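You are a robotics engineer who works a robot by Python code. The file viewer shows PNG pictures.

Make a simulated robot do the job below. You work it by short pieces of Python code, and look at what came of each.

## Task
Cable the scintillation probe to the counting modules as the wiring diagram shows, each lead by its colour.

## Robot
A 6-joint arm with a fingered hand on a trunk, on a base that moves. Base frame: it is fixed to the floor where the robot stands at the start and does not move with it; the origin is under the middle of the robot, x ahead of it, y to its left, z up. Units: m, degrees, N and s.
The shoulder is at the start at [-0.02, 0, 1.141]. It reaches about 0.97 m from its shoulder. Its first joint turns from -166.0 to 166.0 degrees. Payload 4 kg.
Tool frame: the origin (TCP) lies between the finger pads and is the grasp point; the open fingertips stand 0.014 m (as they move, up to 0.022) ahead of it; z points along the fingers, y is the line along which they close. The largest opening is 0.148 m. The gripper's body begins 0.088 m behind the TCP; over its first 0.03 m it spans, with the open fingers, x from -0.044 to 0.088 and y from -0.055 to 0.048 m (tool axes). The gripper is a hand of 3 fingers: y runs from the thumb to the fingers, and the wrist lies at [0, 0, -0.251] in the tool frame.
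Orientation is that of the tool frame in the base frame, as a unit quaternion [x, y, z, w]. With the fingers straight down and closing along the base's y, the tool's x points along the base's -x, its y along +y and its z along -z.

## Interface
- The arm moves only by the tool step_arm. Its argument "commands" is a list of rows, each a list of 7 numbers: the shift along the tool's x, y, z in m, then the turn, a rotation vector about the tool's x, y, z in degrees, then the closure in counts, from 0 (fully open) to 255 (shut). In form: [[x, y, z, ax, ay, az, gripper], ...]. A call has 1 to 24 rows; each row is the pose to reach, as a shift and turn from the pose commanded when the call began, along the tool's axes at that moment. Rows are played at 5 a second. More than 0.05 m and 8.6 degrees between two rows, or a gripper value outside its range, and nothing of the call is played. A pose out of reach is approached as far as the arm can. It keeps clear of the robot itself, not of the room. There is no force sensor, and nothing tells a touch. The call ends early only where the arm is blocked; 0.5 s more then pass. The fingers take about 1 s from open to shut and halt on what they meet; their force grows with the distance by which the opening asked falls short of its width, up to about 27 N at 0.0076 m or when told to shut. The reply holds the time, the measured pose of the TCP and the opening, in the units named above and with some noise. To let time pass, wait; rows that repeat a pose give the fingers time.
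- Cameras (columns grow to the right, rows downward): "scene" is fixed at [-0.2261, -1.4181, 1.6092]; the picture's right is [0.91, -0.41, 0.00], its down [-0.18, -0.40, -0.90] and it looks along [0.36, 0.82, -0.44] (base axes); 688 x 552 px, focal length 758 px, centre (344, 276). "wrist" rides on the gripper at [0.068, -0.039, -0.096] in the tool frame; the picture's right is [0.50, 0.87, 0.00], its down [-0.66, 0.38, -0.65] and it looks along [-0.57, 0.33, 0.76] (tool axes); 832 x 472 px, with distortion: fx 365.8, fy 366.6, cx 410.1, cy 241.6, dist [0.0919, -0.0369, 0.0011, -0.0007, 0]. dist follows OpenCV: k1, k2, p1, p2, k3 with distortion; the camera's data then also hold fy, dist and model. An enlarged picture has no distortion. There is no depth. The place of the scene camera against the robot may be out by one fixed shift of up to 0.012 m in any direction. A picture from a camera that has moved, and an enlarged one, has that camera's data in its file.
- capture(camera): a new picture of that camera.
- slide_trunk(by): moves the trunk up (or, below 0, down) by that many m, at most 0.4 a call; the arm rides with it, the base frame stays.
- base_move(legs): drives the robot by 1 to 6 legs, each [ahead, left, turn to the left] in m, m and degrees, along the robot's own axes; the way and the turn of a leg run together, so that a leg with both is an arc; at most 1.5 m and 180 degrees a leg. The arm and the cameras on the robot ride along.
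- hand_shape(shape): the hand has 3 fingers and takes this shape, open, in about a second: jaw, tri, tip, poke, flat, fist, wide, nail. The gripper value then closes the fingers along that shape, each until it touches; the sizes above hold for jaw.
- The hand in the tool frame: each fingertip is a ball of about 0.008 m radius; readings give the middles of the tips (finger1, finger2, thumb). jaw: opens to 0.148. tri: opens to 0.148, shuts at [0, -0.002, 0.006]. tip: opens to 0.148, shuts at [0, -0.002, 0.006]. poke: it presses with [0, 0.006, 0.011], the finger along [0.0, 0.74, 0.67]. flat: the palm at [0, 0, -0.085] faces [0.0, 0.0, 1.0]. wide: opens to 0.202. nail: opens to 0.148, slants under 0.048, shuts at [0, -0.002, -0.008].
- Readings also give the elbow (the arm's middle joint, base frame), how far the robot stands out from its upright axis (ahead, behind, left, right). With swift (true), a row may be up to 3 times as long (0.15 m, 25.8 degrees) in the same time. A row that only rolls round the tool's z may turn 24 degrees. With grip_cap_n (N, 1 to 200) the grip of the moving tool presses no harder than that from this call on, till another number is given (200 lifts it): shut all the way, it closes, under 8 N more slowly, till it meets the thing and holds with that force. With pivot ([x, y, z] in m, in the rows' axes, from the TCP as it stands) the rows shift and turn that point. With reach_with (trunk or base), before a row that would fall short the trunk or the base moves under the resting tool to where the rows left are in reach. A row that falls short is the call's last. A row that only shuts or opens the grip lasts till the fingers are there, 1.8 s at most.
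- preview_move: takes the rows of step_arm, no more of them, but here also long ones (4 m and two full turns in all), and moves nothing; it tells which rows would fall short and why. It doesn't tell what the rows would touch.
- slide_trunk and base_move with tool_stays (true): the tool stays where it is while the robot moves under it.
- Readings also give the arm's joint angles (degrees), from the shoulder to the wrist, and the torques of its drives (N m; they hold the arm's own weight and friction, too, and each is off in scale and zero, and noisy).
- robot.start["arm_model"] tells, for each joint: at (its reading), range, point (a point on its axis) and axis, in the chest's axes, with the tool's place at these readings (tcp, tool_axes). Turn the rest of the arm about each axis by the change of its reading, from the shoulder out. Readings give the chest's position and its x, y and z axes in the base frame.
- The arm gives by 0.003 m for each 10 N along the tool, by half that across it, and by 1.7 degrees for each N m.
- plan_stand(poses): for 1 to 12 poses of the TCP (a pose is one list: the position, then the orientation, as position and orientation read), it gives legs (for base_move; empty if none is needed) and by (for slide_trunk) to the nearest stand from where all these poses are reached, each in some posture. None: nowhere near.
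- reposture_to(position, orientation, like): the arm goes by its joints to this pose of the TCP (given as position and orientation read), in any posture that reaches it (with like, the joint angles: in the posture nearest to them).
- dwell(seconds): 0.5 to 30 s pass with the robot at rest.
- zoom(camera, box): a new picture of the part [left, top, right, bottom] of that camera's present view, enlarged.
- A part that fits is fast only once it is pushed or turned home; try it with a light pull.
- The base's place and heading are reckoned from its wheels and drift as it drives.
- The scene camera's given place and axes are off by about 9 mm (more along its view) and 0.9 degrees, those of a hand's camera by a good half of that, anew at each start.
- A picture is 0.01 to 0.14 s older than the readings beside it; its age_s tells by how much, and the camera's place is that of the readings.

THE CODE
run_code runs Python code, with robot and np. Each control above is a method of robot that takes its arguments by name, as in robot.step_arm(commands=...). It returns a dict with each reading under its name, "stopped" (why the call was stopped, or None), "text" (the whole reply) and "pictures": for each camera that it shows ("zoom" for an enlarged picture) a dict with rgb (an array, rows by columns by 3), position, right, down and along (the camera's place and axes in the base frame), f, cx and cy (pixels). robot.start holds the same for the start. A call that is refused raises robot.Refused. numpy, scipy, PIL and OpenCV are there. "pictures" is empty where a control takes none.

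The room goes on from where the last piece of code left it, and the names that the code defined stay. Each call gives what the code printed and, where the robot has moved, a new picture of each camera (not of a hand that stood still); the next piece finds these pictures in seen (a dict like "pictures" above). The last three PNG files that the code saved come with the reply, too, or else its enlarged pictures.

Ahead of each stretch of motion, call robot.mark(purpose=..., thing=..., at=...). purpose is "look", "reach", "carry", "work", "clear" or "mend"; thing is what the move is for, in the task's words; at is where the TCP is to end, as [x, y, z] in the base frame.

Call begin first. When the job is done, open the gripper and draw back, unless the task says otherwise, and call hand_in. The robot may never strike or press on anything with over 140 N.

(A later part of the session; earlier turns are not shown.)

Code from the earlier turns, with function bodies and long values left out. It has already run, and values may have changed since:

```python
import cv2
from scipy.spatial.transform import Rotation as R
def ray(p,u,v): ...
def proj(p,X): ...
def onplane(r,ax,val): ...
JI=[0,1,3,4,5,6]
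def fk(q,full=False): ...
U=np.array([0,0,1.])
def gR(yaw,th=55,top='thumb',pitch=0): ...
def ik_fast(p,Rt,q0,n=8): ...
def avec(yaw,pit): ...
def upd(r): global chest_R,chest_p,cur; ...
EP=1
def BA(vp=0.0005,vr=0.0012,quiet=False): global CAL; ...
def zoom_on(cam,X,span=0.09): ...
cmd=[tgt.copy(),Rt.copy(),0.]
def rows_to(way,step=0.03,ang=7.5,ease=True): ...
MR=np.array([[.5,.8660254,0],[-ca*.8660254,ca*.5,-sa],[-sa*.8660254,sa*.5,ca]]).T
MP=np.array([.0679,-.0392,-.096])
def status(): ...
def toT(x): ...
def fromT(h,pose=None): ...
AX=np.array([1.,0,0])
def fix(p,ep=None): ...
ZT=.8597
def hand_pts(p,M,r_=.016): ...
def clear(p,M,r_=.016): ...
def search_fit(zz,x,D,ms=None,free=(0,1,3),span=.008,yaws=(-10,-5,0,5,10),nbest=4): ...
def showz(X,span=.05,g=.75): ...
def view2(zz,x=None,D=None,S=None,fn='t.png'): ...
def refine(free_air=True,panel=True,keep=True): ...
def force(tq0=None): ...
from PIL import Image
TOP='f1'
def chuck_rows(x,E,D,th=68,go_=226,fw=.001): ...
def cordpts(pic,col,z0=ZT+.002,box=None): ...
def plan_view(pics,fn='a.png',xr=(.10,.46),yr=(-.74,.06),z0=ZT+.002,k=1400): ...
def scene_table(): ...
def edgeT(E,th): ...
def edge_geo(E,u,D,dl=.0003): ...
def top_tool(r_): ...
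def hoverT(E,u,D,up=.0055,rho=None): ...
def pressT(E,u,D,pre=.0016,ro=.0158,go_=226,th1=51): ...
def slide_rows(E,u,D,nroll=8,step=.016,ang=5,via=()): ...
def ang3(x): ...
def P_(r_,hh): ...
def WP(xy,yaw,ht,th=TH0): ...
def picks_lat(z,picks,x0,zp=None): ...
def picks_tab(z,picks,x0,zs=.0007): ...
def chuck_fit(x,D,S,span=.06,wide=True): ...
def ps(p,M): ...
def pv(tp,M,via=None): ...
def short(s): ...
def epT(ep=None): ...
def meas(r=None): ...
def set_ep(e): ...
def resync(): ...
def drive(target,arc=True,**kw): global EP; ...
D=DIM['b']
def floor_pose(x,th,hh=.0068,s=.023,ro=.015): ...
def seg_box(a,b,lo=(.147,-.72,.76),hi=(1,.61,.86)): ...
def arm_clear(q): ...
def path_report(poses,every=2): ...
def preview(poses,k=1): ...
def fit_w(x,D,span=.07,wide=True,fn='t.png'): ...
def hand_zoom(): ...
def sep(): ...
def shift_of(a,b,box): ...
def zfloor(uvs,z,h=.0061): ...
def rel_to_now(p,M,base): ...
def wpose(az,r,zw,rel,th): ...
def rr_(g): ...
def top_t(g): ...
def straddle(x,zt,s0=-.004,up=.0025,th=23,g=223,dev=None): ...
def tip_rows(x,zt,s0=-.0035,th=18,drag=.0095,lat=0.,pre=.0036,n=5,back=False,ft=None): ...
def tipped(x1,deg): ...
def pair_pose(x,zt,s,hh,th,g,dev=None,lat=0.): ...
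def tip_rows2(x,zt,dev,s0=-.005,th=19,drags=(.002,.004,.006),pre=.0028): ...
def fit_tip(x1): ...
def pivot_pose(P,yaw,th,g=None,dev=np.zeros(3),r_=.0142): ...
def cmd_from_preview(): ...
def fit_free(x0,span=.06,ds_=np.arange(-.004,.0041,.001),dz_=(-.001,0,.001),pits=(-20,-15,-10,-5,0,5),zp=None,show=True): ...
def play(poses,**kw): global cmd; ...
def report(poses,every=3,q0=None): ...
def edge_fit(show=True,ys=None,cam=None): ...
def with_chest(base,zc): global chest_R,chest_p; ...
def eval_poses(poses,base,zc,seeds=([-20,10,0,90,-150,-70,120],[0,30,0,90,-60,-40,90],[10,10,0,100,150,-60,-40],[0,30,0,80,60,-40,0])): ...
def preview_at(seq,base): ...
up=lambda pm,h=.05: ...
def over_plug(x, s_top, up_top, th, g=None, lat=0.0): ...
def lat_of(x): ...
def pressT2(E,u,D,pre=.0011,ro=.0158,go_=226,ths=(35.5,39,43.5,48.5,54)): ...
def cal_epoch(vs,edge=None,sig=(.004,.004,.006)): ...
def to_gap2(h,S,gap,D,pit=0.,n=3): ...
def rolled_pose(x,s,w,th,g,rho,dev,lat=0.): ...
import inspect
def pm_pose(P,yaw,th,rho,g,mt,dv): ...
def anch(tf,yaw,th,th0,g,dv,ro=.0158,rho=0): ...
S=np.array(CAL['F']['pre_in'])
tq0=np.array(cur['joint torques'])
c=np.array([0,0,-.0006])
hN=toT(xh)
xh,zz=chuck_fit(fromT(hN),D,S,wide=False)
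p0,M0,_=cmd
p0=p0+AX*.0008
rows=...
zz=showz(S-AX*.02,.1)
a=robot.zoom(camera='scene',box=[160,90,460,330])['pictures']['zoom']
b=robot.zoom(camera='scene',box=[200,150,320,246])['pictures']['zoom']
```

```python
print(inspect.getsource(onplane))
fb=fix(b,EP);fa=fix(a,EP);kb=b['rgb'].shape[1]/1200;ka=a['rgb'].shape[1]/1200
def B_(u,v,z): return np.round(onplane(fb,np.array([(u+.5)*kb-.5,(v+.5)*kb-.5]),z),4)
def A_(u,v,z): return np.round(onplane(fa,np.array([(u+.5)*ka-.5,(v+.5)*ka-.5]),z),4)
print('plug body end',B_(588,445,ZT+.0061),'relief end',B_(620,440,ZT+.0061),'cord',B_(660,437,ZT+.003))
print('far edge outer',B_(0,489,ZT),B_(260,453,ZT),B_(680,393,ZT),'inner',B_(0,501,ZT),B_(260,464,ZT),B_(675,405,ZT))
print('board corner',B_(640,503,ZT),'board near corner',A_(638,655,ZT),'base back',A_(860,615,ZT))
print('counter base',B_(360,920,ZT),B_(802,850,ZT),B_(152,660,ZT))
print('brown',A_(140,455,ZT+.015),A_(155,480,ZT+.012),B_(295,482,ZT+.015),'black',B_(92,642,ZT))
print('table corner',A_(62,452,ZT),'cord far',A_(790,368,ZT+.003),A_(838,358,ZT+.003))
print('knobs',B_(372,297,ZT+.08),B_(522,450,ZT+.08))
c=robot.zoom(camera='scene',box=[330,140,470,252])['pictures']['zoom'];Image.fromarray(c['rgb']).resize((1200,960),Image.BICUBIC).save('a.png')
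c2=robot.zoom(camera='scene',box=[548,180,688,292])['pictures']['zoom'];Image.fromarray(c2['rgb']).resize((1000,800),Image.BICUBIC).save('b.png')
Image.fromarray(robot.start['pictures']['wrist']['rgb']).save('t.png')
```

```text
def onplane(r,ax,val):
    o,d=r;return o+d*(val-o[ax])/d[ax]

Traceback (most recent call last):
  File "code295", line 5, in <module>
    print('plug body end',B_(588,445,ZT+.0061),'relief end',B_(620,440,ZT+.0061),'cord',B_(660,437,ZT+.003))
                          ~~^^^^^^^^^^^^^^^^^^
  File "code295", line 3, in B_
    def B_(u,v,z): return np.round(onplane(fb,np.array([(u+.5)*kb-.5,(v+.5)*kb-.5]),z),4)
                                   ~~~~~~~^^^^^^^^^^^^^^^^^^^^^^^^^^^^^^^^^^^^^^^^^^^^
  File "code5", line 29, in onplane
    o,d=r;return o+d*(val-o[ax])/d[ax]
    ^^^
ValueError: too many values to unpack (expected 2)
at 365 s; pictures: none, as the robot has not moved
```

```python
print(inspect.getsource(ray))
def PX(pic,u,v,z,W=1200):
    k=pic['rgb'].shape[1]/W;return np.round(onplane(ray(pic,np.array([(u+.5)*k-.5,(v+.5)*k-.5])),2,z),4)
def B_(u,v,z): return PX(fb,u,v,z)
def A_(u,v,z): return PX(fa,u,v,z)
print('plug body end',B_(588,445,ZT+.0061),'relief end',B_(620,440,ZT+.0061),'cord',B_(660,437,ZT+.003))
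print('far edge outer',B_(0,489,ZT),B_(260,453,ZT),B_(680,393,ZT),'inner',B_(0,501,ZT),B_(260,464,ZT),B_(675,405,ZT))
print('board corner',B_(640,503,ZT),'board near corner',A_(638,655,ZT),'base back',A_(860,615,ZT))
print('counter base',B_(360,920,ZT),B_(802,850,ZT),B_(152,660,ZT))
print('brown',A_(140,455,ZT+.015),A_(155,480,ZT+.012),B_(295,482,ZT+.015),'black',B_(92,642,ZT))
print('table corner',A_(62,452,ZT),'cord far',A_(790,368,ZT+.003),A_(838,358,ZT+.003))
print('knobs',B_(372,297,ZT+.08),B_(522,450,ZT+.08))
c=robot.zoom(camera='scene',box=[330,140,470,252])['pictures']['zoom'];Image.fromarray(c['rgb']).resize((1200,960),Image.BICUBIC).save('a.png')
c2=robot.zoom(camera='scene',box=[548,180,688,292])['pictures']['zoom'];Image.fromarray(c2['rgb']).resize((1000,800),Image.BICUBIC).save('b.png')
Image.fromarray(robot.start['pictures']['wrist']['rgb']).save('t.png')
```

```text
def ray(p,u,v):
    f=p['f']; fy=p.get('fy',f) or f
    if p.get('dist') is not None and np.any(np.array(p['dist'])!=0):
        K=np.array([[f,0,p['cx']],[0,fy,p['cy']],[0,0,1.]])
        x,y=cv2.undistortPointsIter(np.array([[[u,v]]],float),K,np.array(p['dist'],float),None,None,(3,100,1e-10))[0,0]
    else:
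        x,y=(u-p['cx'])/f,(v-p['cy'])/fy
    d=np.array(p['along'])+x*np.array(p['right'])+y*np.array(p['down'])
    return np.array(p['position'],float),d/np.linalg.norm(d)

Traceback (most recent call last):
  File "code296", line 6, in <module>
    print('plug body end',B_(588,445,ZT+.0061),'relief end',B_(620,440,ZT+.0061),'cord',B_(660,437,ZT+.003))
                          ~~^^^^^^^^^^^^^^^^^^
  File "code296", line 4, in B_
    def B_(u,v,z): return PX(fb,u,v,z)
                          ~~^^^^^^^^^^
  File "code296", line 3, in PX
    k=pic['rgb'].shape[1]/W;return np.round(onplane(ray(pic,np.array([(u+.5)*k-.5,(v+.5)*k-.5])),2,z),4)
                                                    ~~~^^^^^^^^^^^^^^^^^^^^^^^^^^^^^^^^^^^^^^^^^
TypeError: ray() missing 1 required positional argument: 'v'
at 365 s; pictures: none, as the robot has not moved
```

```python
def PX(pic,u,v,z,W=1200):
    k=pic['rgb'].shape[1]/W;return np.round(onplane(ray(pic,(u+.5)*k-.5,(v+.5)*k-.5),2,z),4)
print('plug body end',B_(588,445,ZT+.0061),'relief end',B_(620,440,ZT+.0061),'cord',B_(660,437,ZT+.003))
print('far edge outer',B_(0,489,ZT),B_(260,453,ZT),B_(680,393,ZT),'inner',B_(0,501,ZT),B_(260,464,ZT),B_(675,405,ZT))
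print('board corner',B_(640,503,ZT),'board near corner',A_(638,655,ZT),'base back',A_(860,615,ZT))
print('counter base',B_(360,920,ZT),B_(802,850,ZT),B_(152,660,ZT))
print('brown',A_(140,455,ZT+.015),A_(155,480,ZT+.012),B_(295,482,ZT+.015),'black',B_(92,642,ZT))
print('table corner',A_(62,452,ZT),'cord far',A_(790,368,ZT+.003),A_(838,358,ZT+.003))
print('knobs',B_(372,297,ZT+.08),B_(522,450,ZT+.08))
c=robot.zoom(camera='scene',box=[330,140,470,252])['pictures']['zoom'];Image.fromarray(c['rgb']).resize((1200,960),Image.BICUBIC).save('a.png')
c2=robot.zoom(camera='scene',box=[548,180,688,292])['pictures']['zoom'];Image.fromarray(c2['rgb']).resize((1000,800),Image.BICUBIC).save('b.png')
Image.fromarray(robot.start['pictures']['wrist']['rgb']).save('t.png')
```

```text
plug body end [0.3881 0.6062 0.8658] relief end [0.398  0.6064 0.8658] cord [0.4122 0.6124 0.8627]
far edge outer [0.2245 0.6571 0.8597] [0.3024 0.6558 0.8597] [0.4328 0.6552 0.8597] inner [0.222  0.6472 0.8597] [0.2997 0.6466 0.8597] [0.428  0.6455 0.8597]
board corner [0.3914 0.569  0.8597] board near corner [0.3961 0.1542 0.8597] base back [0.5475 0.1537 0.8597]
counter base [0.2293 0.3071 0.8597] [0.3473 0.3042 0.8597] [0.2289 0.5055 0.8597]
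brown [0.1932 0.5855 0.8747] [0.1924 0.5405 0.8717] [0.2943 0.5871 0.8747] black [0.2173 0.5256 0.8597]
table corner [0.1519 0.655  0.8597] cord far [0.7047 0.6    0.8627] [0.7488 0.6063 0.8627]
knobs [0.3102 0.5495 0.9397] [0.3102 0.4117 0.9397]
at 365 s; pictures: a.png, b.png, t.png
```

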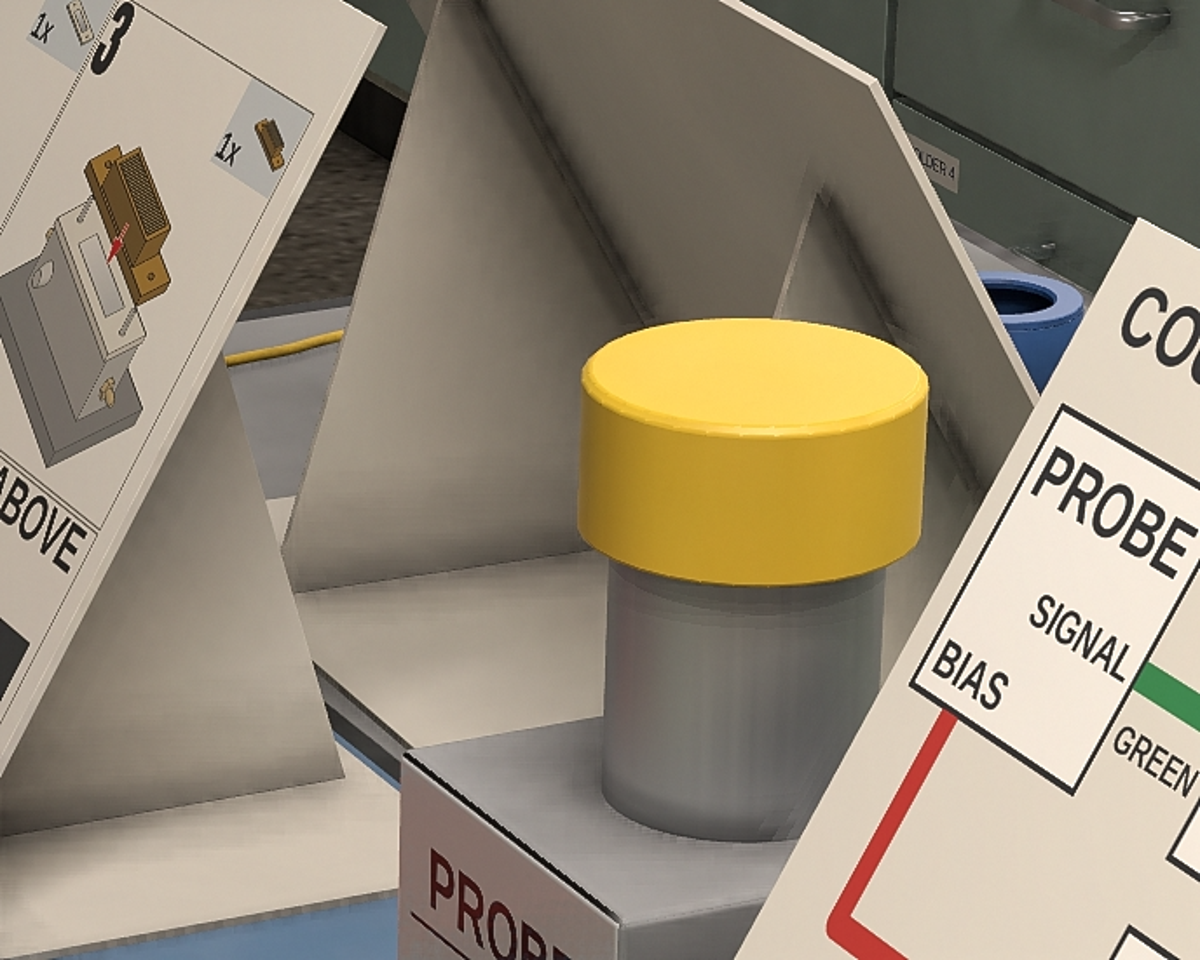

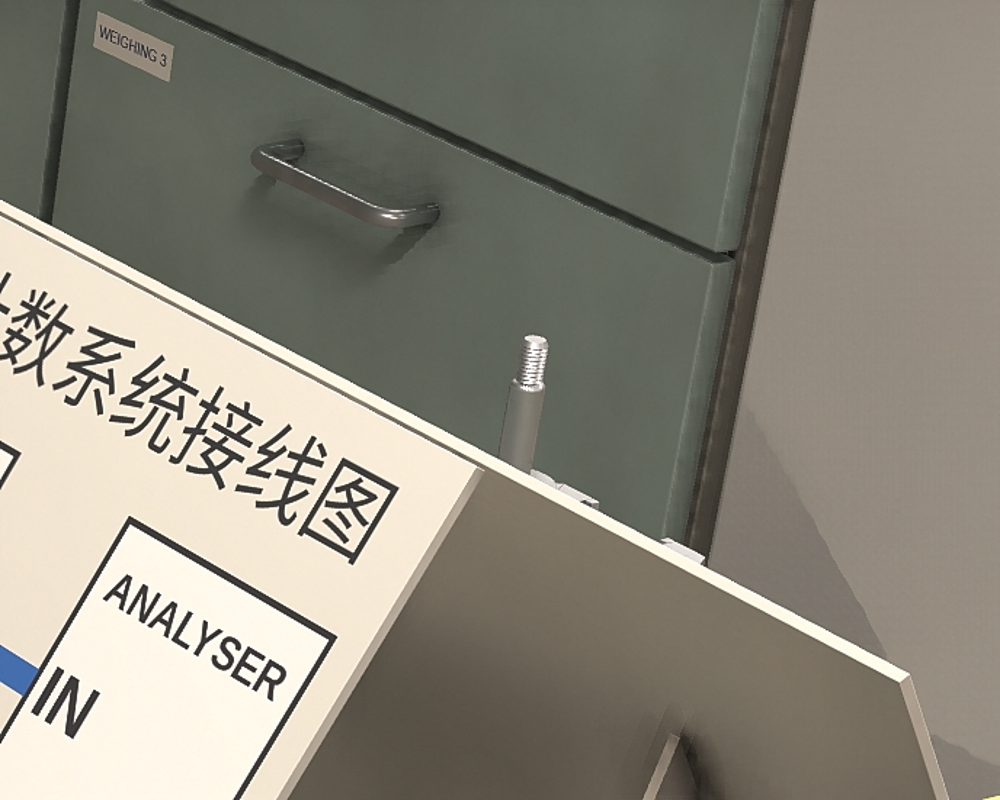

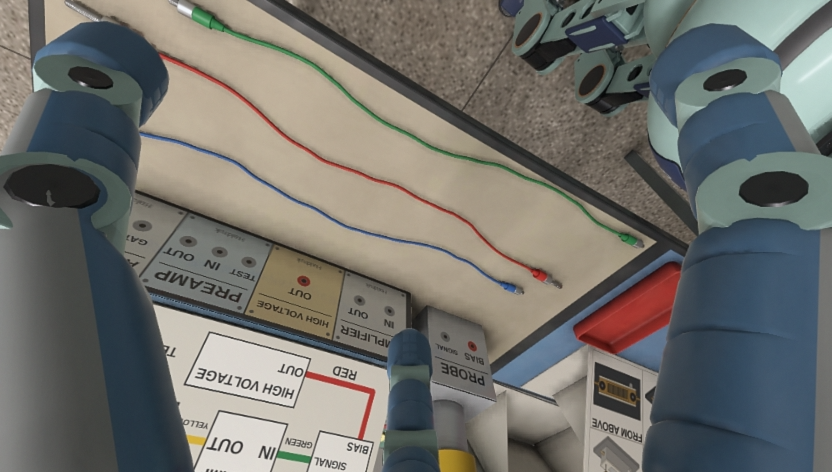

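```python
sc_=fix(robot.capture(camera='scene')['pictures']['scene'],EP)
def SP(u,v,z): return np.round(onplane(ray(sc_,u,v),2,z),3)
print('wheel',SP(178,530,.12),SP(195,540,.08),SP(178,520,.16),'leg foot',SP(213,449,0),SP(225,448,0),'cabinet',SP(118,200,0),SP(20,250,0),'radiator',SP(150,110,0),'bench',SP(330,135,0))
d=robot.zoom(camera='scene',box=[0,330,277,552])['pictures']['zoom'];Image.fromarray(d['rgb']).resize((1000,800),Image.BICUBIC).save('a.png')
d=robot.zoom(camera='scene',box=[588,260,688,340])['pictures']['zoom'];Image.fromarray(d['rgb']).save('b.png')
def yposes(yaw0=210):
    return {'hover':pivot_pose([.375,.62,ZT+.09],yaw0,28)[:2],'pinch':pivot_pose([.38,.606,ZT+.012],yaw0,29)[:2],'mid':pivot_pose([.36,.635,ZT+.012],245,29)[:2],'edge':pivot_pose([.35,.672,ZT+.012],270,29)[:2],'piv':pivot_pose([.35,.669,ZT],270,52)[:2]}
for base in((-.17,.95,-35),(-.2,.85,-25),(-.1,1.0,-45),(-.24,.75,-15)):
  for zc in(.858,1.1):
    with_chest(base,zc);o=[]
    for nm,(p,M) in yposes().items():
        q,e=ik_fast(p,M,[0,20,0,90,-40,70,120],60);o.append('%s %s %.3f'%(nm,np.round(q[JI]).astype(int).tolist(),e))
    print(base,zc,*o,sep='\n    ')
upd(cur)
```

```text
wheel [-0.026  0.159  0.12 ] [0.014 0.146 0.08 ] [-0.023  0.153  0.16 ] leg foot [0.18  0.602 0.   ] [0.218 0.591 0.   ] cabinet [ 0.272  3.185 -0.   ] [-0.322  2.618  0.   ] radiator [0.903 5.439 0.   ] bench [2.046 4.013 0.   ]
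(-0.17, 0.95, -35)
    0.858
    hover [-584, -960, 432, -4926, -1063, -6019] 1.311
    pinch [-12, -672, 1455, -41, -588, 155] 0.124
    mid [-16, 29, 56, -33, 86, 160] 0.000
    edge [-19, 16, 78, -35, 67, 146] 0.000
    piv [-27, 18, 90, -65, 68, 172] 0.000
(-0.17, 0.95, -35)
    1.1
    hover [-12, 61, 32, -24, 96, 188] 0.000
    pinch [-11, 73, 20, -25, 96, 187] 0.000
    mid [-14, 49, 71, -36, 60, 175] 0.000
    edge [-17, 40, 91, -47, 42, 168] 0.000
    piv [-24, 47, 94, -78, 55, 200] 0.000
(-0.2, 0.85, -25)
    0.858
    hover [2780, 390, -651, -10172, -934, -819] 0.629
    pinch [-10272, 6399, -10389, -8627, 1228, -6088] 0.282
    mid [-16, 29, 55, -32, 90, 168] 0.000
    edge [-20, 18, 76, -35, 73, 155] 0.000
    piv [-28, 21, 84, -61, 77, 175] 0.000
(-0.2, 0.85, -25)
    1.1
    hover [-10, 60, 35, -21, 98, 196] 0.000
    pinch [-9, 69, 28, -22, 95, 196] 0.000
    mid [-14, 50, 71, -34, 64, 182] 0.000
    edge [-18, 41, 89, -44, 48, 174] 0.000
    piv [-25, 49, 88, -68, 62, 199] 0.000
(-0.1, 1.0, -45)
    0.858
    hover [-17, 56, -11, -35, 131, 162] 0.031
    pinch [-16, 46, 23, -30, 110, 174] 0.000
    mid [-20, 21, 71, -35, 77, 158] 0.000
    edge [-22, 9, 90, -37, 60, 142] 0.000
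    piv [-30, 10, 102, -70, 61, 173] 0.000
(-0.1, 1.0, -45)
    1.1
    hover [-15, 50, 55, -26, 83, 187] 0.000
    pinch [-14, 59, 51, -27, 79, 189] 0.000
    mid [-17, 43, 84, -41, 52, 175] 0.000
    edge [-19, 35, 102, -56, 35, 170] 0.000
    piv [-26, 42, 106, -90, 51, 208] 0.000
(-0.24, 0.75, -15)
    0.858
    hover [-6263, 3856, -4530, 7955, -2712, 6011] 0.495
    pinch [-7, -324, 783, 845, -456, -281] 0.161
    mid [-15, 37, 41, -30, 100, 173] 0.000
    edge [-20, 24, 65, -34, 82, 161] 0.000
    piv [-27, 29, 70, -57, 87, 175] 0.000
(-0.24, 0.75, -15)
    1.1
    hover [-9, 64, 27, -17, 104, 203] 0.012
    pinch [1531, -7327, 21077, -2154, -12506, -5713] 0.664
    mid [-14, 54, 60, -30, 73, 186] 0.000
    edge [-18, 46, 79, -39, 56, 177] 0.000
    piv [-24, 55, 75, -59, 71, 195] 0.000
at 365 s; pictures: a.png, b.png
```

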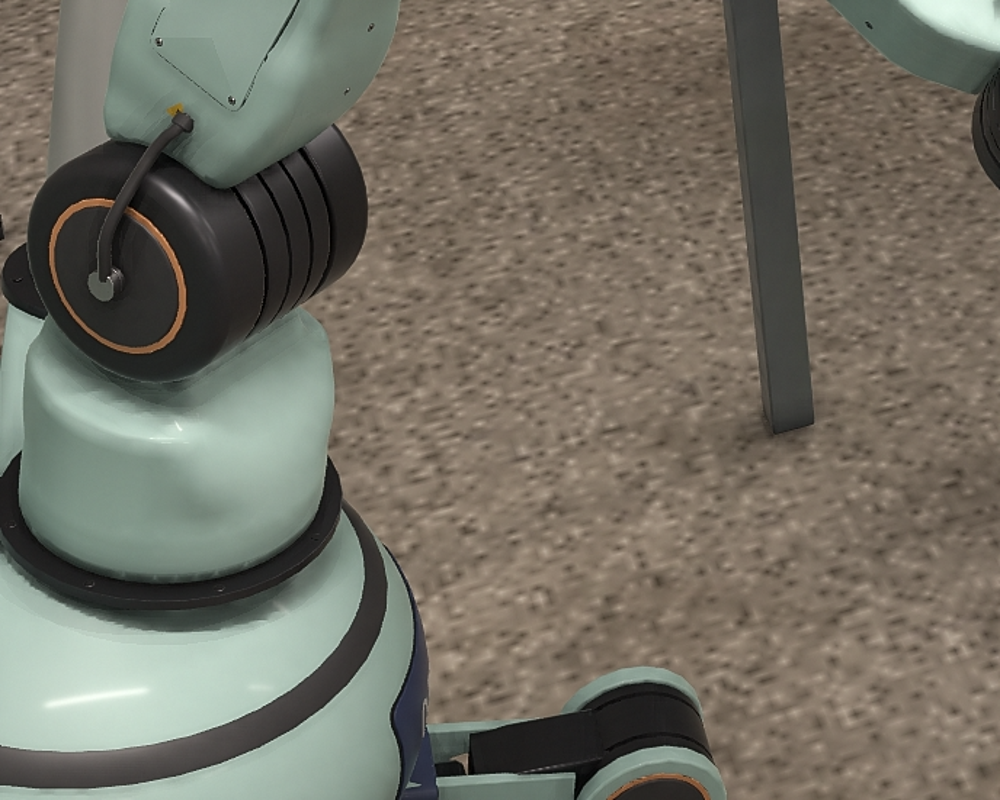

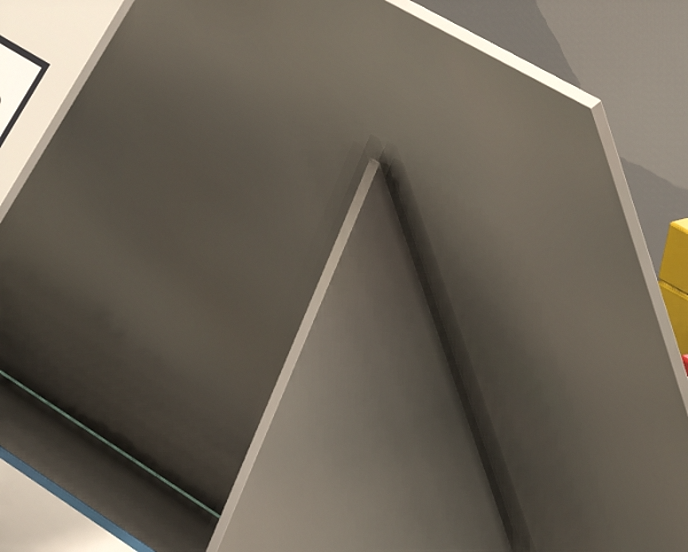

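```python
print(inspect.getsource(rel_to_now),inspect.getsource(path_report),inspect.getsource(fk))
BY=(.02,1.02,-55)
for zc in(.858,1.0):
    with_chest(BY,zc);o=[];q=np.array([0,20,0,80,150,-90,0.])
    for nm,(p,M) in yposes().items():
        q,e=ik_fast(p,M,q,60);o.append('%s %s %.3f'%(nm,np.round(q[JI]).astype(int).tolist(),e))
    print(BY,zc,*o,sep='\n    ')
upd(cur)
pH,MH,_=pivot_pose([.365,.645,ZT+.19],212,30);pT,MT=rel_to_now(pH,MH,BY);print(pT,MT[:,2])
q0=np.array(cur['joint angles']);qT,e=ik_fast(pT,MT,[0,10,0,80,150,-90,0.],80);print(np.round(qT),e)
for u in np.linspace(0,1,9):
    p,M=fk(q0+(qT-q0)*u);print(np.round(p,3),np.round(M[:,2],2),clear(p,M))
```

```text
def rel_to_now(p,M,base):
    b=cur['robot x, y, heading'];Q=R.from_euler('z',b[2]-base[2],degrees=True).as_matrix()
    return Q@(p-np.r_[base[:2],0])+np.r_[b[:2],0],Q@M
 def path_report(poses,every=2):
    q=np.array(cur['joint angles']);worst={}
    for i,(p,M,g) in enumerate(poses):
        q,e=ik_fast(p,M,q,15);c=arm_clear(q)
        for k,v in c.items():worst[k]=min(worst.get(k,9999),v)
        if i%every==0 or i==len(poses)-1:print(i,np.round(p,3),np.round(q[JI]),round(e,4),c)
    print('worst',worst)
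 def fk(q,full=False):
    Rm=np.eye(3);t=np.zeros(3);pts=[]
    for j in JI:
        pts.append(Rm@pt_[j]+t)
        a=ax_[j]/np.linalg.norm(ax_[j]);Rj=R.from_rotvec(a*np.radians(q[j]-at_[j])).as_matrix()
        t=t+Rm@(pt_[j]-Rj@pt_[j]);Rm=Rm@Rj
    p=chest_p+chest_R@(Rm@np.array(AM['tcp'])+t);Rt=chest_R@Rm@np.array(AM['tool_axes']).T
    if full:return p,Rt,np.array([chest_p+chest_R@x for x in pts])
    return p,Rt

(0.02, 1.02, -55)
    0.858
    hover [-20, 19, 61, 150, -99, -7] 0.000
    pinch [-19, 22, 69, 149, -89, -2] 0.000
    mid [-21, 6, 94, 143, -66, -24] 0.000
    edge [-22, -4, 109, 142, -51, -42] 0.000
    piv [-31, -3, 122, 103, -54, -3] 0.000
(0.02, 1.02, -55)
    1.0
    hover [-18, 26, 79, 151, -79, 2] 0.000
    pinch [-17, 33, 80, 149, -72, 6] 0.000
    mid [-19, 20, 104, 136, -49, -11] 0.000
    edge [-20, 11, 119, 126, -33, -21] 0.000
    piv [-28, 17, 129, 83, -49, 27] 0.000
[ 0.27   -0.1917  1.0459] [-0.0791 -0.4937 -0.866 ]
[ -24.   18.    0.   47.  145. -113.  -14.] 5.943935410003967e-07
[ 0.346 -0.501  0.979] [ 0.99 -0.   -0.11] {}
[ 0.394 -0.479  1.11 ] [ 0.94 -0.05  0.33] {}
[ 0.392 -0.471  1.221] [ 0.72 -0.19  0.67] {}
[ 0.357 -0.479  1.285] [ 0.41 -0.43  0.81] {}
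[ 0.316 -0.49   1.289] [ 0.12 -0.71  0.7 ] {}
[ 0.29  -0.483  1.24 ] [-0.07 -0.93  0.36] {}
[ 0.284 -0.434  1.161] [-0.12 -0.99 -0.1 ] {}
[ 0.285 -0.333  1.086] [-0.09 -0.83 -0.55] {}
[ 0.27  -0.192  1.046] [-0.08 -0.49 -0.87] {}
at 365 s; pictures: none, as the robot has not moved
```

```python
robot.mark(purpose='reach',thing='yellow lead',at=[.365,.645,ZT+.19])
r=robot.slide_trunk(by=.14);upd(r);resync();print(r['text'])
pH,MH,_=pivot_pose([.365,.645,ZT+.18],212,30);pT,MT=rel_to_now(pH,MH,BY)
rows=rows_to([(np.array([.33,-.40,1.13]),gR(-32,88,TOP),205),(np.array([.29,-.30,1.11]),gR(-66,72,TOP),205),(pT,MT,205)],step=.04,ang=7.8);print(len(rows));report(rows,1);preview(rows)
```

```text
clock: 366.8
position: [0.3468, -0.5018, 1.1178]
orientation: [0.718, 0.192, 0.646, 0.175]
grip_width: 0.0282
shape: nail
fingertips: [[0.0205, 0.0106, -0.0074], [-0.0199, 0.0116, -0.0082], [0.0002, -0.0229, -0.0074]]
joint angles: [36.6, 13.8, 0.0, 102.9, -58.0, -52.1, 108.2]
joint torques: [2.75, -12.74, -0.03, -8.31, 0.35, -0.71, 0.01]
elbow: [-0.1111, -0.2839, 1.3159]
trunk travel left (down, up): [-0.14, 0.177]
robot x, y, heading: [-0.2377, -0.1949, -6.1]
stands out: [0.618, 0.317, 0.35, 0.33]
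chest position: [-0.3048, -0.1893, 0.9942]
chest axes: [[0.9746, -0.1, -0.2005], [0.1021, 0.9948, 0.0], [0.1995, -0.0204, 0.9797]]
18
0 [ 0.346 -0.481  1.122] [ 32.  10. 109. -46. -46.  99.] 0.0001 {}
1 [ 0.343 -0.461  1.125] [ 26.   6. 113. -31. -41.  88.] 0.0 {}
2 [ 0.339 -0.441  1.128] [ 20.   3. 117. -11. -38.  72.] 0.0 {}
3 [ 0.335 -0.42   1.129] [ 13.   2. 119.  10. -39.  55.] 0.0 {}
4 [ 0.33 -0.4   1.13] [  6.   1. 120.  30. -44.  39.] 0.0 {}
5 [ 0.324 -0.38   1.129] [ -1.   1. 118.  49. -47.  25.] 0.0 {}
6 [ 0.315 -0.36   1.126] [ -8.   1. 116.  66. -52.  14.] 0.0 {}
7 [ 0.306 -0.34   1.122] [-13.   3. 112.  78. -60.   6.] 0.0 {}
8 [ 0.297 -0.32   1.116] [-18.   5. 107.  89. -67.   1.] 0.0 {}
9 [ 0.291 -0.302  1.111] [-21.   9. 101.  97. -75.  -2.] 0.0 {}
10 [ 0.286 -0.285  1.104] [-23.  10.  96. 105. -78.  -5.] 0.0 {}
11 [ 0.282 -0.269  1.097] [-24.  12.  91. 113. -81.  -6.] 0.0 {}
12 [ 0.279 -0.253  1.088] [-24.  14.  86. 119. -84.  -6.] 0.0 {}
13 [ 0.276 -0.239  1.079] [-24.  15.  82. 126. -86.  -6.] 0.0 {}
14 [ 0.273 -0.226  1.069] [-23.  17.  78. 132. -88.  -6.] 0.0 {}
15 [ 0.272 -0.214  1.058] [-23.  19.  74. 138. -90.  -5.] 0.0 {}
16 [ 0.27  -0.202  1.047] [-22.  20.  71. 143. -91.  -5.] 0.0 {}
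17 [ 0.27  -0.192  1.036] [-20.  21.  69. 149. -92.  -4.] 0.0 {}
18 every row is in reach
fingertips at the last pose, as now bent (base frame): [[0.267, -0.207, 1.055], [0.252, -0.174, 1.038], [0.291, -0.181, 1.038]]
at 367 s; pictures: scene, wrist
```

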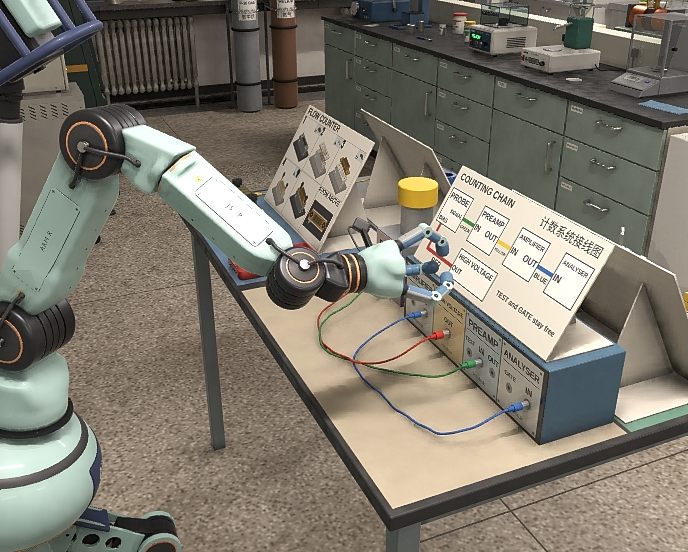

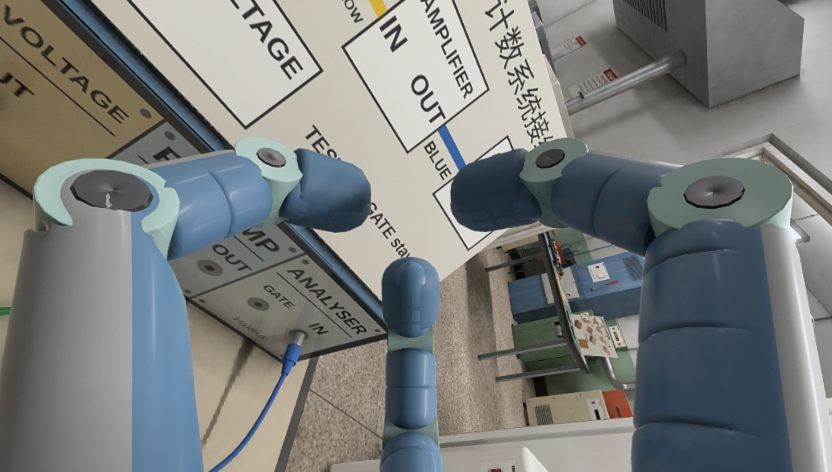

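```python
play(rows)
def drive2(targets,**kw):
    global EP
    b=list(cur['robot x, y, heading']);legs=[]
    for t in targets:
        d=R.from_euler('z',-b[2],degrees=True).apply([t[0]-b[0],t[1]-b[1],0])[:2];th=np.radians(t[2]-b[2])
        if abs(th)>1e-3:d=np.linalg.solve(np.array([[np.sin(th),-(1-np.cos(th))],[1-np.cos(th),np.sin(th)]])/th,d)
        legs.append([float(d[0]),float(d[1]),float(np.degrees(th))]);b=t
    print(legs);r=robot.base_move(legs=legs,**kw);upd(r);e=CAL['e'].get(EP,np.zeros(3)).copy();EP+=1;CAL['e'][EP]=e;resync()
    print('stopped',r['stopped'],'base',r['robot x, y, heading'],'tcp',cmd[0],'q',r['joint angles'],'t',r['clock']);return r
if not cur['stopped']:drive2([(-.26,.61,-10),BY])
```

```text
t 370.9 p [ 0.2672 -0.1882  1.0355] err mm [-2.9  3.5 -0.4] deg [0.09 0.03 0.1 ] w 0.0283 stopped None
[[-0.13482224545227853, 0.7939991524586497, -3.900000000000001], [0.016271771095321592, 0.5092219053078834, -45.0]]
stopped None base [0.0194, 1.0201, -55.5] tcp [0.3472 0.6411 1.0361] q [-20.5, 21.1, 0.0, 69.4, 148.8, -91.8, -3.4] t 382.8
at 383 s; pictures: scene, wrist
```

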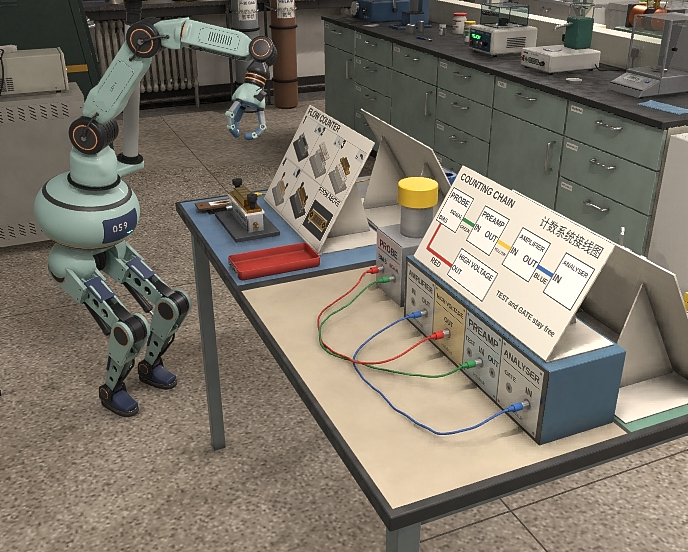

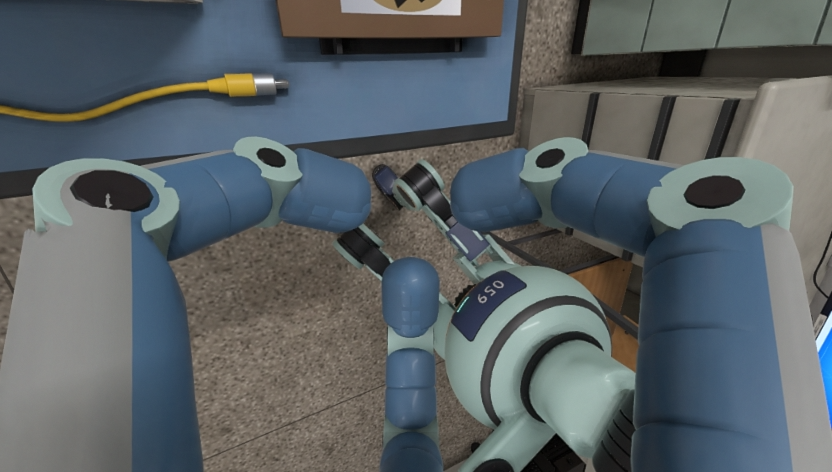

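```python
wb=fix(robot.capture(camera='wrist')['pictures']['wrist'],EP)
def WPt(u,v,z,pic=None): return np.round(onplane(ray(pic or wb,u,v),2,z),4)
print('cam',wb['position'],'collar front',WPt(275,85,ZT+.0061),'body end',WPt(225,85,ZT+.0061),'relief',WPt(208,86,ZT+.0061),'cord',WPt(150,95,ZT+.003),WPt(60,118,ZT+.003),WPt(2,110,ZT+.003))
print('board',WPt(201,1,ZT),WPt(30,12,ZT))
print('far edge inner',WPt(0,172,ZT),WPt(400,133,ZT),WPt(507,122,ZT),'outer',WPt(0,198,ZT),WPt(400,149,ZT),WPt(515,134,ZT))
print('front edge',WPt(519,0,ZT),WPt(528,0,ZT),WPt(521,70,ZT))
print('brown',WPt(283,36,ZT+.018),WPt(502,37,ZT+.018),'black',WPt(322,54,ZT),WPt(465,52,ZT))
Image.fromarray(robot.zoom(camera='wrist',box=[0,0,416,236])['pictures']['zoom']['rgb']).save('a.png')
a=robot.zoom(camera='scene',box=[170,30,400,230])['pictures']['zoom'];Image.fromarray(a['rgb']).resize((1100,957),Image.BICUBIC).save('b.png')
```

```text
cam [0.3927 0.5977 1.1363] collar front [0.3568 0.6095 0.8658] body end [0.3852 0.6084 0.8658] relief [0.3943 0.6087 0.8658] cord [0.4243 0.6124 0.8627] [0.4669 0.6216 0.8627] [0.4878 0.6159 0.8627]
board [0.3863 0.5662 0.8597] [0.462  0.573  0.8597]
far edge inner [0.5012 0.6463 0.8597] [0.2683 0.6484 0.8597] [0.1613 0.6506 0.8597] outer [0.5064 0.6599 0.8597] [0.2689 0.6608 0.8597] [0.1507 0.6623 0.8597]
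front edge [0.1602 0.5603 0.8597] [0.1512 0.5603 0.8597] [0.1511 0.6094 0.8597]
brown [0.3485 0.5835 0.8777] [0.1882 0.5855 0.8777] black [0.3225 0.5926 0.8597] [0.2089 0.5939 0.8597]
at 383 s; pictures: a.png, b.png
```

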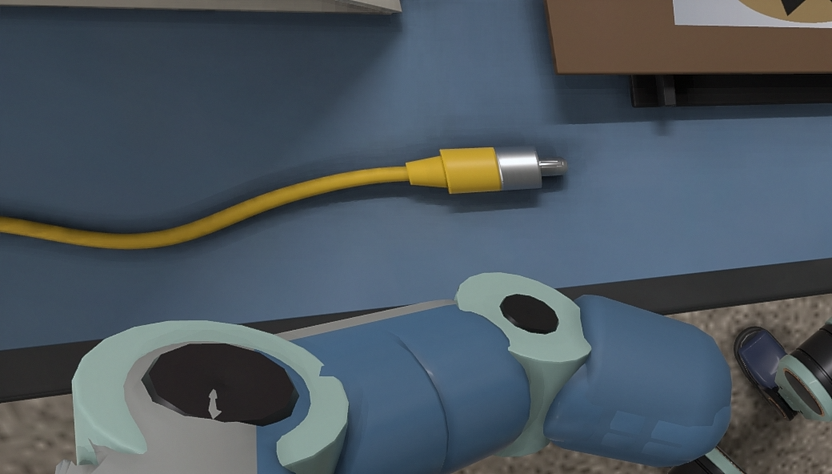

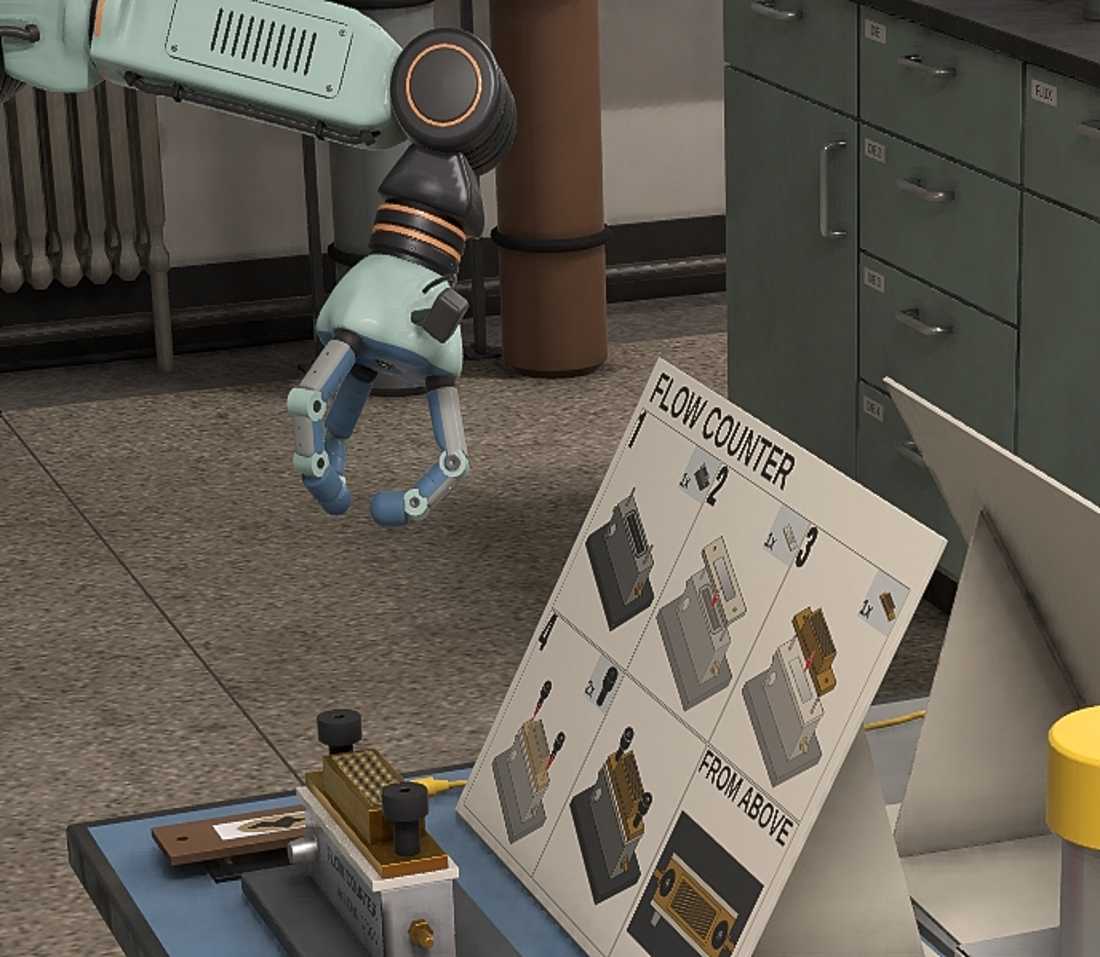

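```python
fa=fix(a,EP);k=fa['rgb'].shape[1]/1100
T_=onplane(ray(fa,660*k,358*k),1,.566);B0=onplane(ray(fa,457*k,818*k),1,.566);print(T_,B0,(T_[0]-B0[0])/(T_[2]-B0[2]))
print('brown top',onplane(ray(fa,152*k,828*k),1,.5855),onplane(ray(fa,152*k,828*k),0,.188))
xY=np.array([.3568,.6095,ZT+D['R'],178,0]);zz=showz(xY[:3]-avec(178,0)*.012,.07)[:1];xY=search_fit(zz,xY,D,None,(0,1,3),span=.003,yaws=(-3,0,3));view2(zz,xY,D)
sl_=(T_[0]-B0[0])/(T_[2]-B0[2])
def clearY(p,M,r_):
    H=hand_pts(p,M,r_)
    for nm in('f1','f2','th'):
        a_,b_=H[nm+'k1'],H[nm+'k2'];H[nm+'mid']=[((a_[i][0]+b_[i][0])/2,.010) for i in(0,1)]
        az={'f1':30,'f2':150,'th':-90}[nm];e=avec(az,0);H[nm+'prox']=[(p+M@(e*(.05-.012*u)-U*(.04+.045*u)),.012) for u in(.3,.6,1)]
    o={}
    for k_,v in H.items():
        ds=[]
        for c,rr in v:
            n=np.array([-1,0,sl_]);n/=np.linalg.norm(n);dn=(c-np.array([.386,0,ZT]))@n;dy=c[1]-.566
            ds.append(np.hypot(max(dn,0),max(dy,0))-rr)
            ds.append(np.linalg.norm(np.maximum(0,np.maximum(np.array([.188,.53,0])-c,c-np.array([.3485,.585,ZT+.022]))))-rr)
            ds.append(np.linalg.norm(np.maximum(0,np.maximum(np.array([.27,.33,0])-c,c-np.array([.33,.50,ZT+.10]))))-rr)
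        o[k_]=round(min(ds)*1e3)
    return {k_:v for k_,v in o.items() if v<15}
for yw in(178,185,190,195,200,205,210):
    for th in(25,29):
        p,M,_=pivot_pose(np.r_[(xY[:3]-avec(xY[3],0)*.021)[:2],ZT+.012],yw,th);print(yw,th,clearY(p,M,.019))
```

```text
[0.5397 0.566  1.1056] [0.388  0.566  0.8139] 0.5200483099094619
brown top [0.1891 0.5855 0.832 ] [0.188  0.5801 0.8341]
fit [  0.357    0.6091   0.8658 179.0499   0.    ] score 0.319
178 25 {'f1k1': 12, 'thk1': 5, 'thk2': -9, 'palm': 3, 'wrist': -8, 'thmid': -4, 'thprox': -11}
178 29 {'f1k1': 13, 'thk1': 4, 'thk2': -10, 'palm': 0, 'wrist': -17, 'thmid': -5, 'thprox': -11}
185 25 {'f1tip': 12, 'f1k1': 8, 'thk1': 3, 'thk2': -10, 'palm': 7, 'wrist': 2, 'thmid': -5, 'thprox': -6}
185 29 {'f1tip': 12, 'f1k1': 9, 'thk1': 3, 'thk2': -10, 'palm': 5, 'wrist': -4, 'thmid': -5, 'thprox': -6}
190 25 {'f1tip': 10, 'f1k1': 5, 'thk1': 3, 'thk2': -9, 'palm': 10, 'wrist': 9, 'thmid': -4, 'thprox': -3}
190 29 {'f1tip': 10, 'f1k1': 7, 'thk1': 3, 'thk2': -9, 'palm': 8, 'wrist': 6, 'thmid': -4, 'thprox': -3}
195 25 {'f1tip': 7, 'f1k1': 3, 'thk1': 4, 'thk2': -6, 'palm': 13, 'thmid': -2, 'thprox': 1}
195 29 {'f1tip': 7, 'f1k1': 5, 'thk1': 4, 'thk2': -6, 'palm': 12, 'thmid': -2, 'thprox': 1}
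200 25 {'f1tip': 5, 'f1k1': 1, 'thk1': 5, 'thk2': -3, 'thmid': 0, 'thprox': 4}
200 29 {'f1tip': 5, 'f1k1': 4, 'thk1': 5, 'thk2': -3, 'thmid': 1, 'thprox': 5}
205 25 {'f1tip': 2, 'f1k1': 0, 'thk1': 6, 'thk2': 1, 'thmid': 3, 'thprox': 9}
205 29 {'f1tip': 2, 'f1k1': 3, 'thk1': 6, 'thk2': 1, 'thmid': 3, 'thprox': 9}
210 25 {'f1tip': 1, 'f1k1': 0, 'thk1': 8, 'thk2': 4, 'thmid': 6, 'thprox': 13}
210 29 {'f1tip': 1, 'f1k1': 2, 'thk1': 8, 'thk2': 5, 'cam': 11, 'thmid': 6, 'thprox': 14}
at 383 s; pictures: t.png
```

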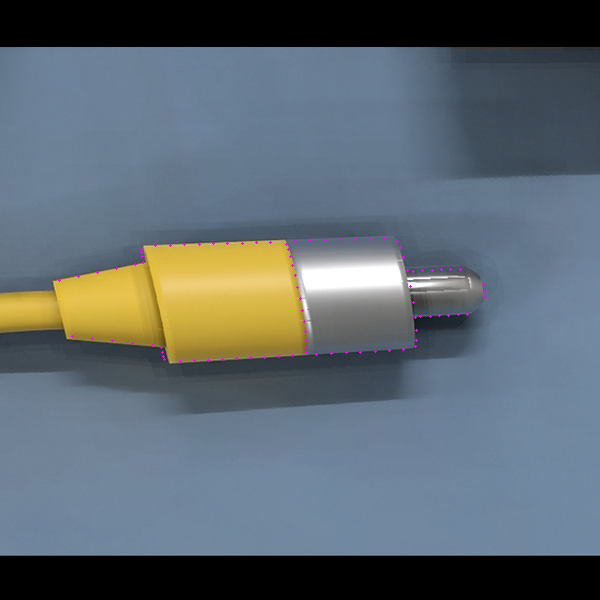

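```python
p,M=meas()
def capT(u,v,az,sg,w=.009):
    o,d=ray(wb,u,v);o=M.T@(o-p);d=M.T@d;t=avec(az+90,0)*sg;X=o+d*(w-o@t)/(d@t);return np.round(np.array([X@avec(az,0),X[2],np.linalg.norm(X-o)])*1e3,1)
for w in(.008,.009,.010):print(w,'thumb DIP',capT(271,157,-90,1,w),'PIP',capT(112,190,-90,1,w),'f1 DIP',capT(551,157,30,-1,w),'PIP',capT(714,191,30,-1,w))
z=zoom_on('scene',p-M[:,2]*.04,.2);im=cv2.resize(z['rgb'],None,fx=1.6,fy=1.6,interpolation=cv2.INTER_CUBIC)
for az in(30,150,-90):
    for rho,zt,rr in((.0245,-.005,.0095),(.044,-.0125,.009),(.062,-.036,.0095),(.045,-.085,.01)):
        X=p+M@(avec(az,0)*rho+U*zt);u=(proj(z,X)[0]+.5)*1.6;cv2.circle(im,(int(u[0]),int(u[1])),int(1.6*rr*z['f']/((X-z['position'])@z['along'])),(255,255,0),1)
Image.fromarray(im).save('a.png');print(a['rgb'].shape)
ky=fa['rgb'].shape[0]/957
T_=onplane(ray(fa,660*k,358*ky),1,.566);B0=onplane(ray(fa,457*k,818*ky),1,.566);print(T_,B0,(T_[0]-B0[0])/(T_[2]-B0[2]))
print('brown top',onplane(ray(fa,152*k,828*ky),1,.5855),onplane(ray(fa,152*k,828*ky),0,.188))
```

```text
0.008 thumb DIP [ 44.1 -14.1  97.8] PIP [ 61.7 -42.5  79.4] f1 DIP [ 43.6 -13.6  99.1] PIP [ 61.4 -42.7  80.8]
0.009 thumb DIP [ 43.9 -15.6  96. ] PIP [ 61.3 -43.4  77.9] f1 DIP [ 43.4 -15.1  97.3] PIP [ 61.  -43.7  79.4]
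0.01 thumb DIP [ 43.8 -17.1  94.1] PIP [ 60.8 -44.4  76.4] f1 DIP [ 43.2 -16.6  95.5] PIP [ 60.5 -44.6  77.9]
(552, 688, 3)
[0.5401 0.566  1.1234] [0.3903 0.566  0.8584] 0.565219827168097
brown top [0.1931 0.5855 0.8755] [0.188  0.5618 0.8843]
at 383 s; pictures: a.png
```

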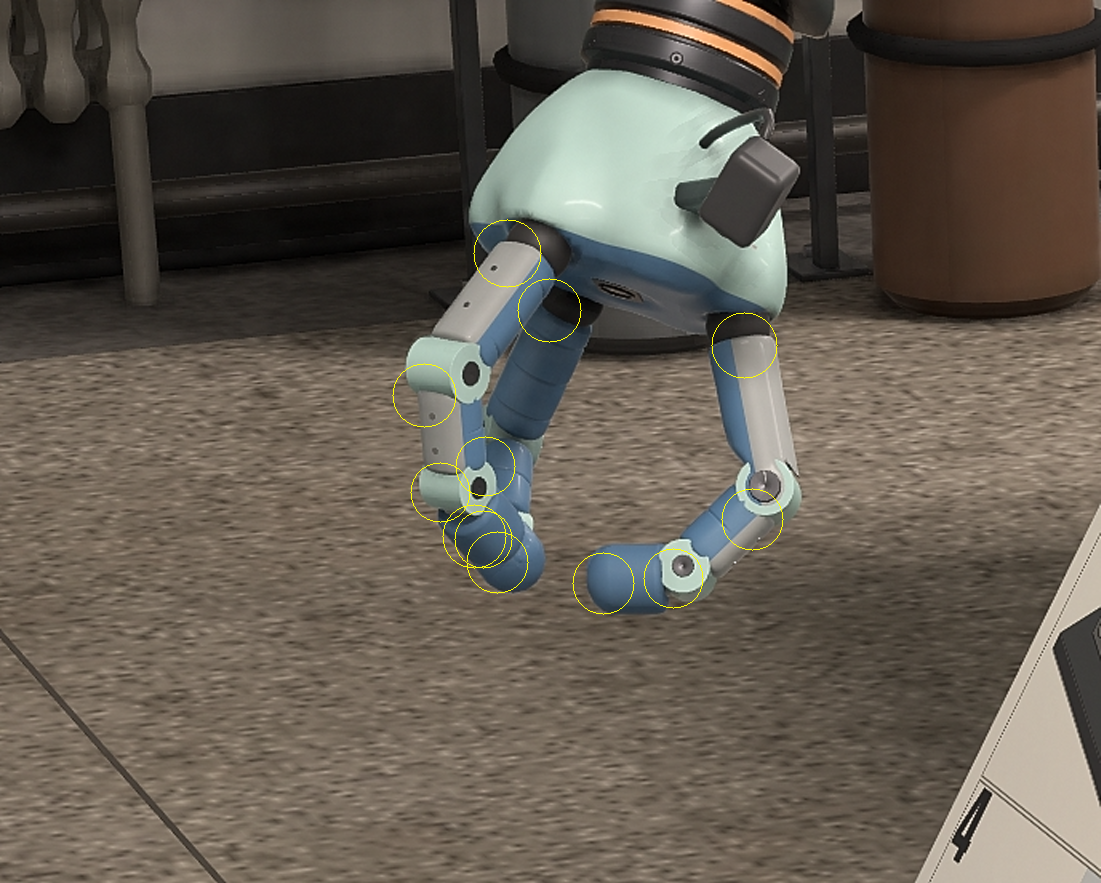

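```python
def hand_pts2(p,M,r_=.016):
    out={}
    for nm,az in(('f1',30),('f2',150),('th',-90)):
        e=avec(az,0);t=avec(az+90,0);d=.023-r_
        T0=e*(r_+.0015)+U*(-.0055-.1*d);K1=e*(.044-.95*d)+U*(-.0155+.1*d);K2=e*(.061-.6*d)+U*(-.0435+.2*d);K3=e*.044-U*.088
        out[nm+'tip']=[(T0,.0092),(T0*.5+K1*.5,.010)]
        out[nm+'k1']=[(K1+s*t*.004,.0085) for s in(1,-1)]
        out[nm+'mid']=[((K1+K2)/2+s*t*.003,.009) for s in(1,-1)]
        out[nm+'k2']=[(K2+s*t*.005,.0105) for s in(1,-1)]
        out[nm+'prox']=[(K2+(K3-K2)*u+s*t*.003,.0105) for u in(.33,.66,1) for s in(1,-1)]+[(e*.038-U*.102,.02)]
    out['cam']=[(MP+MR@np.array([a,b,c]),.004) for a in(-.012,.012) for b in(-.010,.010) for c in(-.022,-.004)]
    out['palm']=[(-U*.115,.045)];out['neck']=[(-U*.17,.035),(-U*.2,.04)];out['wrist']=[(-U*.251,.058)]
    return {k:[(p+M@a,rr) for a,rr in v] for k,v in out.items()}
hand_pts=hand_pts2
YB=.566;XB=.386
def clearY(p,M,r_,thr=12):
    H=hand_pts(p,M,r_);o={};n=np.array([-1,0,.565]);n/=np.linalg.norm(n)
    for k_,v in H.items():
        ds=[]
        for c,rr in v:
            ds.append((np.hypot(max((c-np.array([XB,0,ZT]))@n,0),max(c[1]-YB,0))-rr,'B'))
            ds.append((np.linalg.norm(np.maximum(0,np.maximum(np.array([.188,.53,0])-c,c-np.array([.3485,.585,ZT+.019]))))-rr,'P'))
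            ds.append((np.linalg.norm(np.maximum(0,np.maximum(np.array([.27,.33,0])-c,c-np.array([.33,.50,ZT+.10]))))-rr,'C'))
        m=min(ds)
        if m[0]*1e3<thr:o[k_]='%s%d'%(m[1],round(m[0]*1e3))
    return o
for yw in(195,200,205,210,215,220,230):
    for s in(.017,.021):
        p,M,_=pivot_pose(np.r_[(xY[:3]-avec(xY[3],0)*s)[:2],ZT+.0125],yw,30,r_=.02);print(yw,s,clearY(p,M,.02))
```

```text
195 0.017 {'f1tip': 'P9', 'thtip': 'B9', 'thk1': 'B0', 'thmid': 'B-4', 'thk2': 'B-10', 'thprox': 'B-5'}
195 0.021 {'f1tip': 'P9', 'thtip': 'B8', 'thk1': 'B0', 'thmid': 'B-4', 'thk2': 'B-10', 'thprox': 'B-5'}
200 0.017 {'f1tip': 'P6', 'thtip': 'B10', 'thk1': 'B2', 'thmid': 'B-1', 'thk2': 'B-8', 'thprox': 'B0'}
200 0.021 {'f1tip': 'P7', 'thtip': 'B9', 'thk1': 'B2', 'thmid': 'B-1', 'thk2': 'B-8', 'thprox': 'B-1'}
205 0.017 {'f1tip': 'P4', 'thtip': 'B11', 'thk1': 'B4', 'thmid': 'B2', 'thk2': 'B-4', 'thprox': 'B4'}
205 0.021 {'f1tip': 'P5', 'thtip': 'B11', 'thk1': 'B4', 'thmid': 'B2', 'thk2': 'B-4', 'thprox': 'B4'}
210 0.017 {'f1tip': 'P3', 'thk1': 'B6', 'thmid': 'B5', 'thk2': 'B1', 'thprox': 'B9'}
210 0.021 {'f1tip': 'P3', 'thk1': 'B6', 'thmid': 'B5', 'thk2': 'B1', 'thprox': 'B9'}
215 0.017 {'f1tip': 'P1', 'thk1': 'B9', 'thmid': 'B9', 'thk2': 'B6'}
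215 0.021 {'f1tip': 'P3', 'thk1': 'B9', 'thmid': 'B9', 'thk2': 'B6', 'cam': 'B12'}
220 0.017 {'f1tip': 'P0', 'thk1': 'B12', 'thk2': 'B11', 'cam': 'B10'}
220 0.021 {'f1tip': 'P2', 'thk1': 'B12', 'thk2': 'B11', 'cam': 'B7'}
230 0.017 {'f1tip': 'P1', 'cam': 'B1'}
230 0.021 {'f1tip': 'P4', 'cam': 'B-2'}
at 383 s; pictures: none, as the robot has not moved
```

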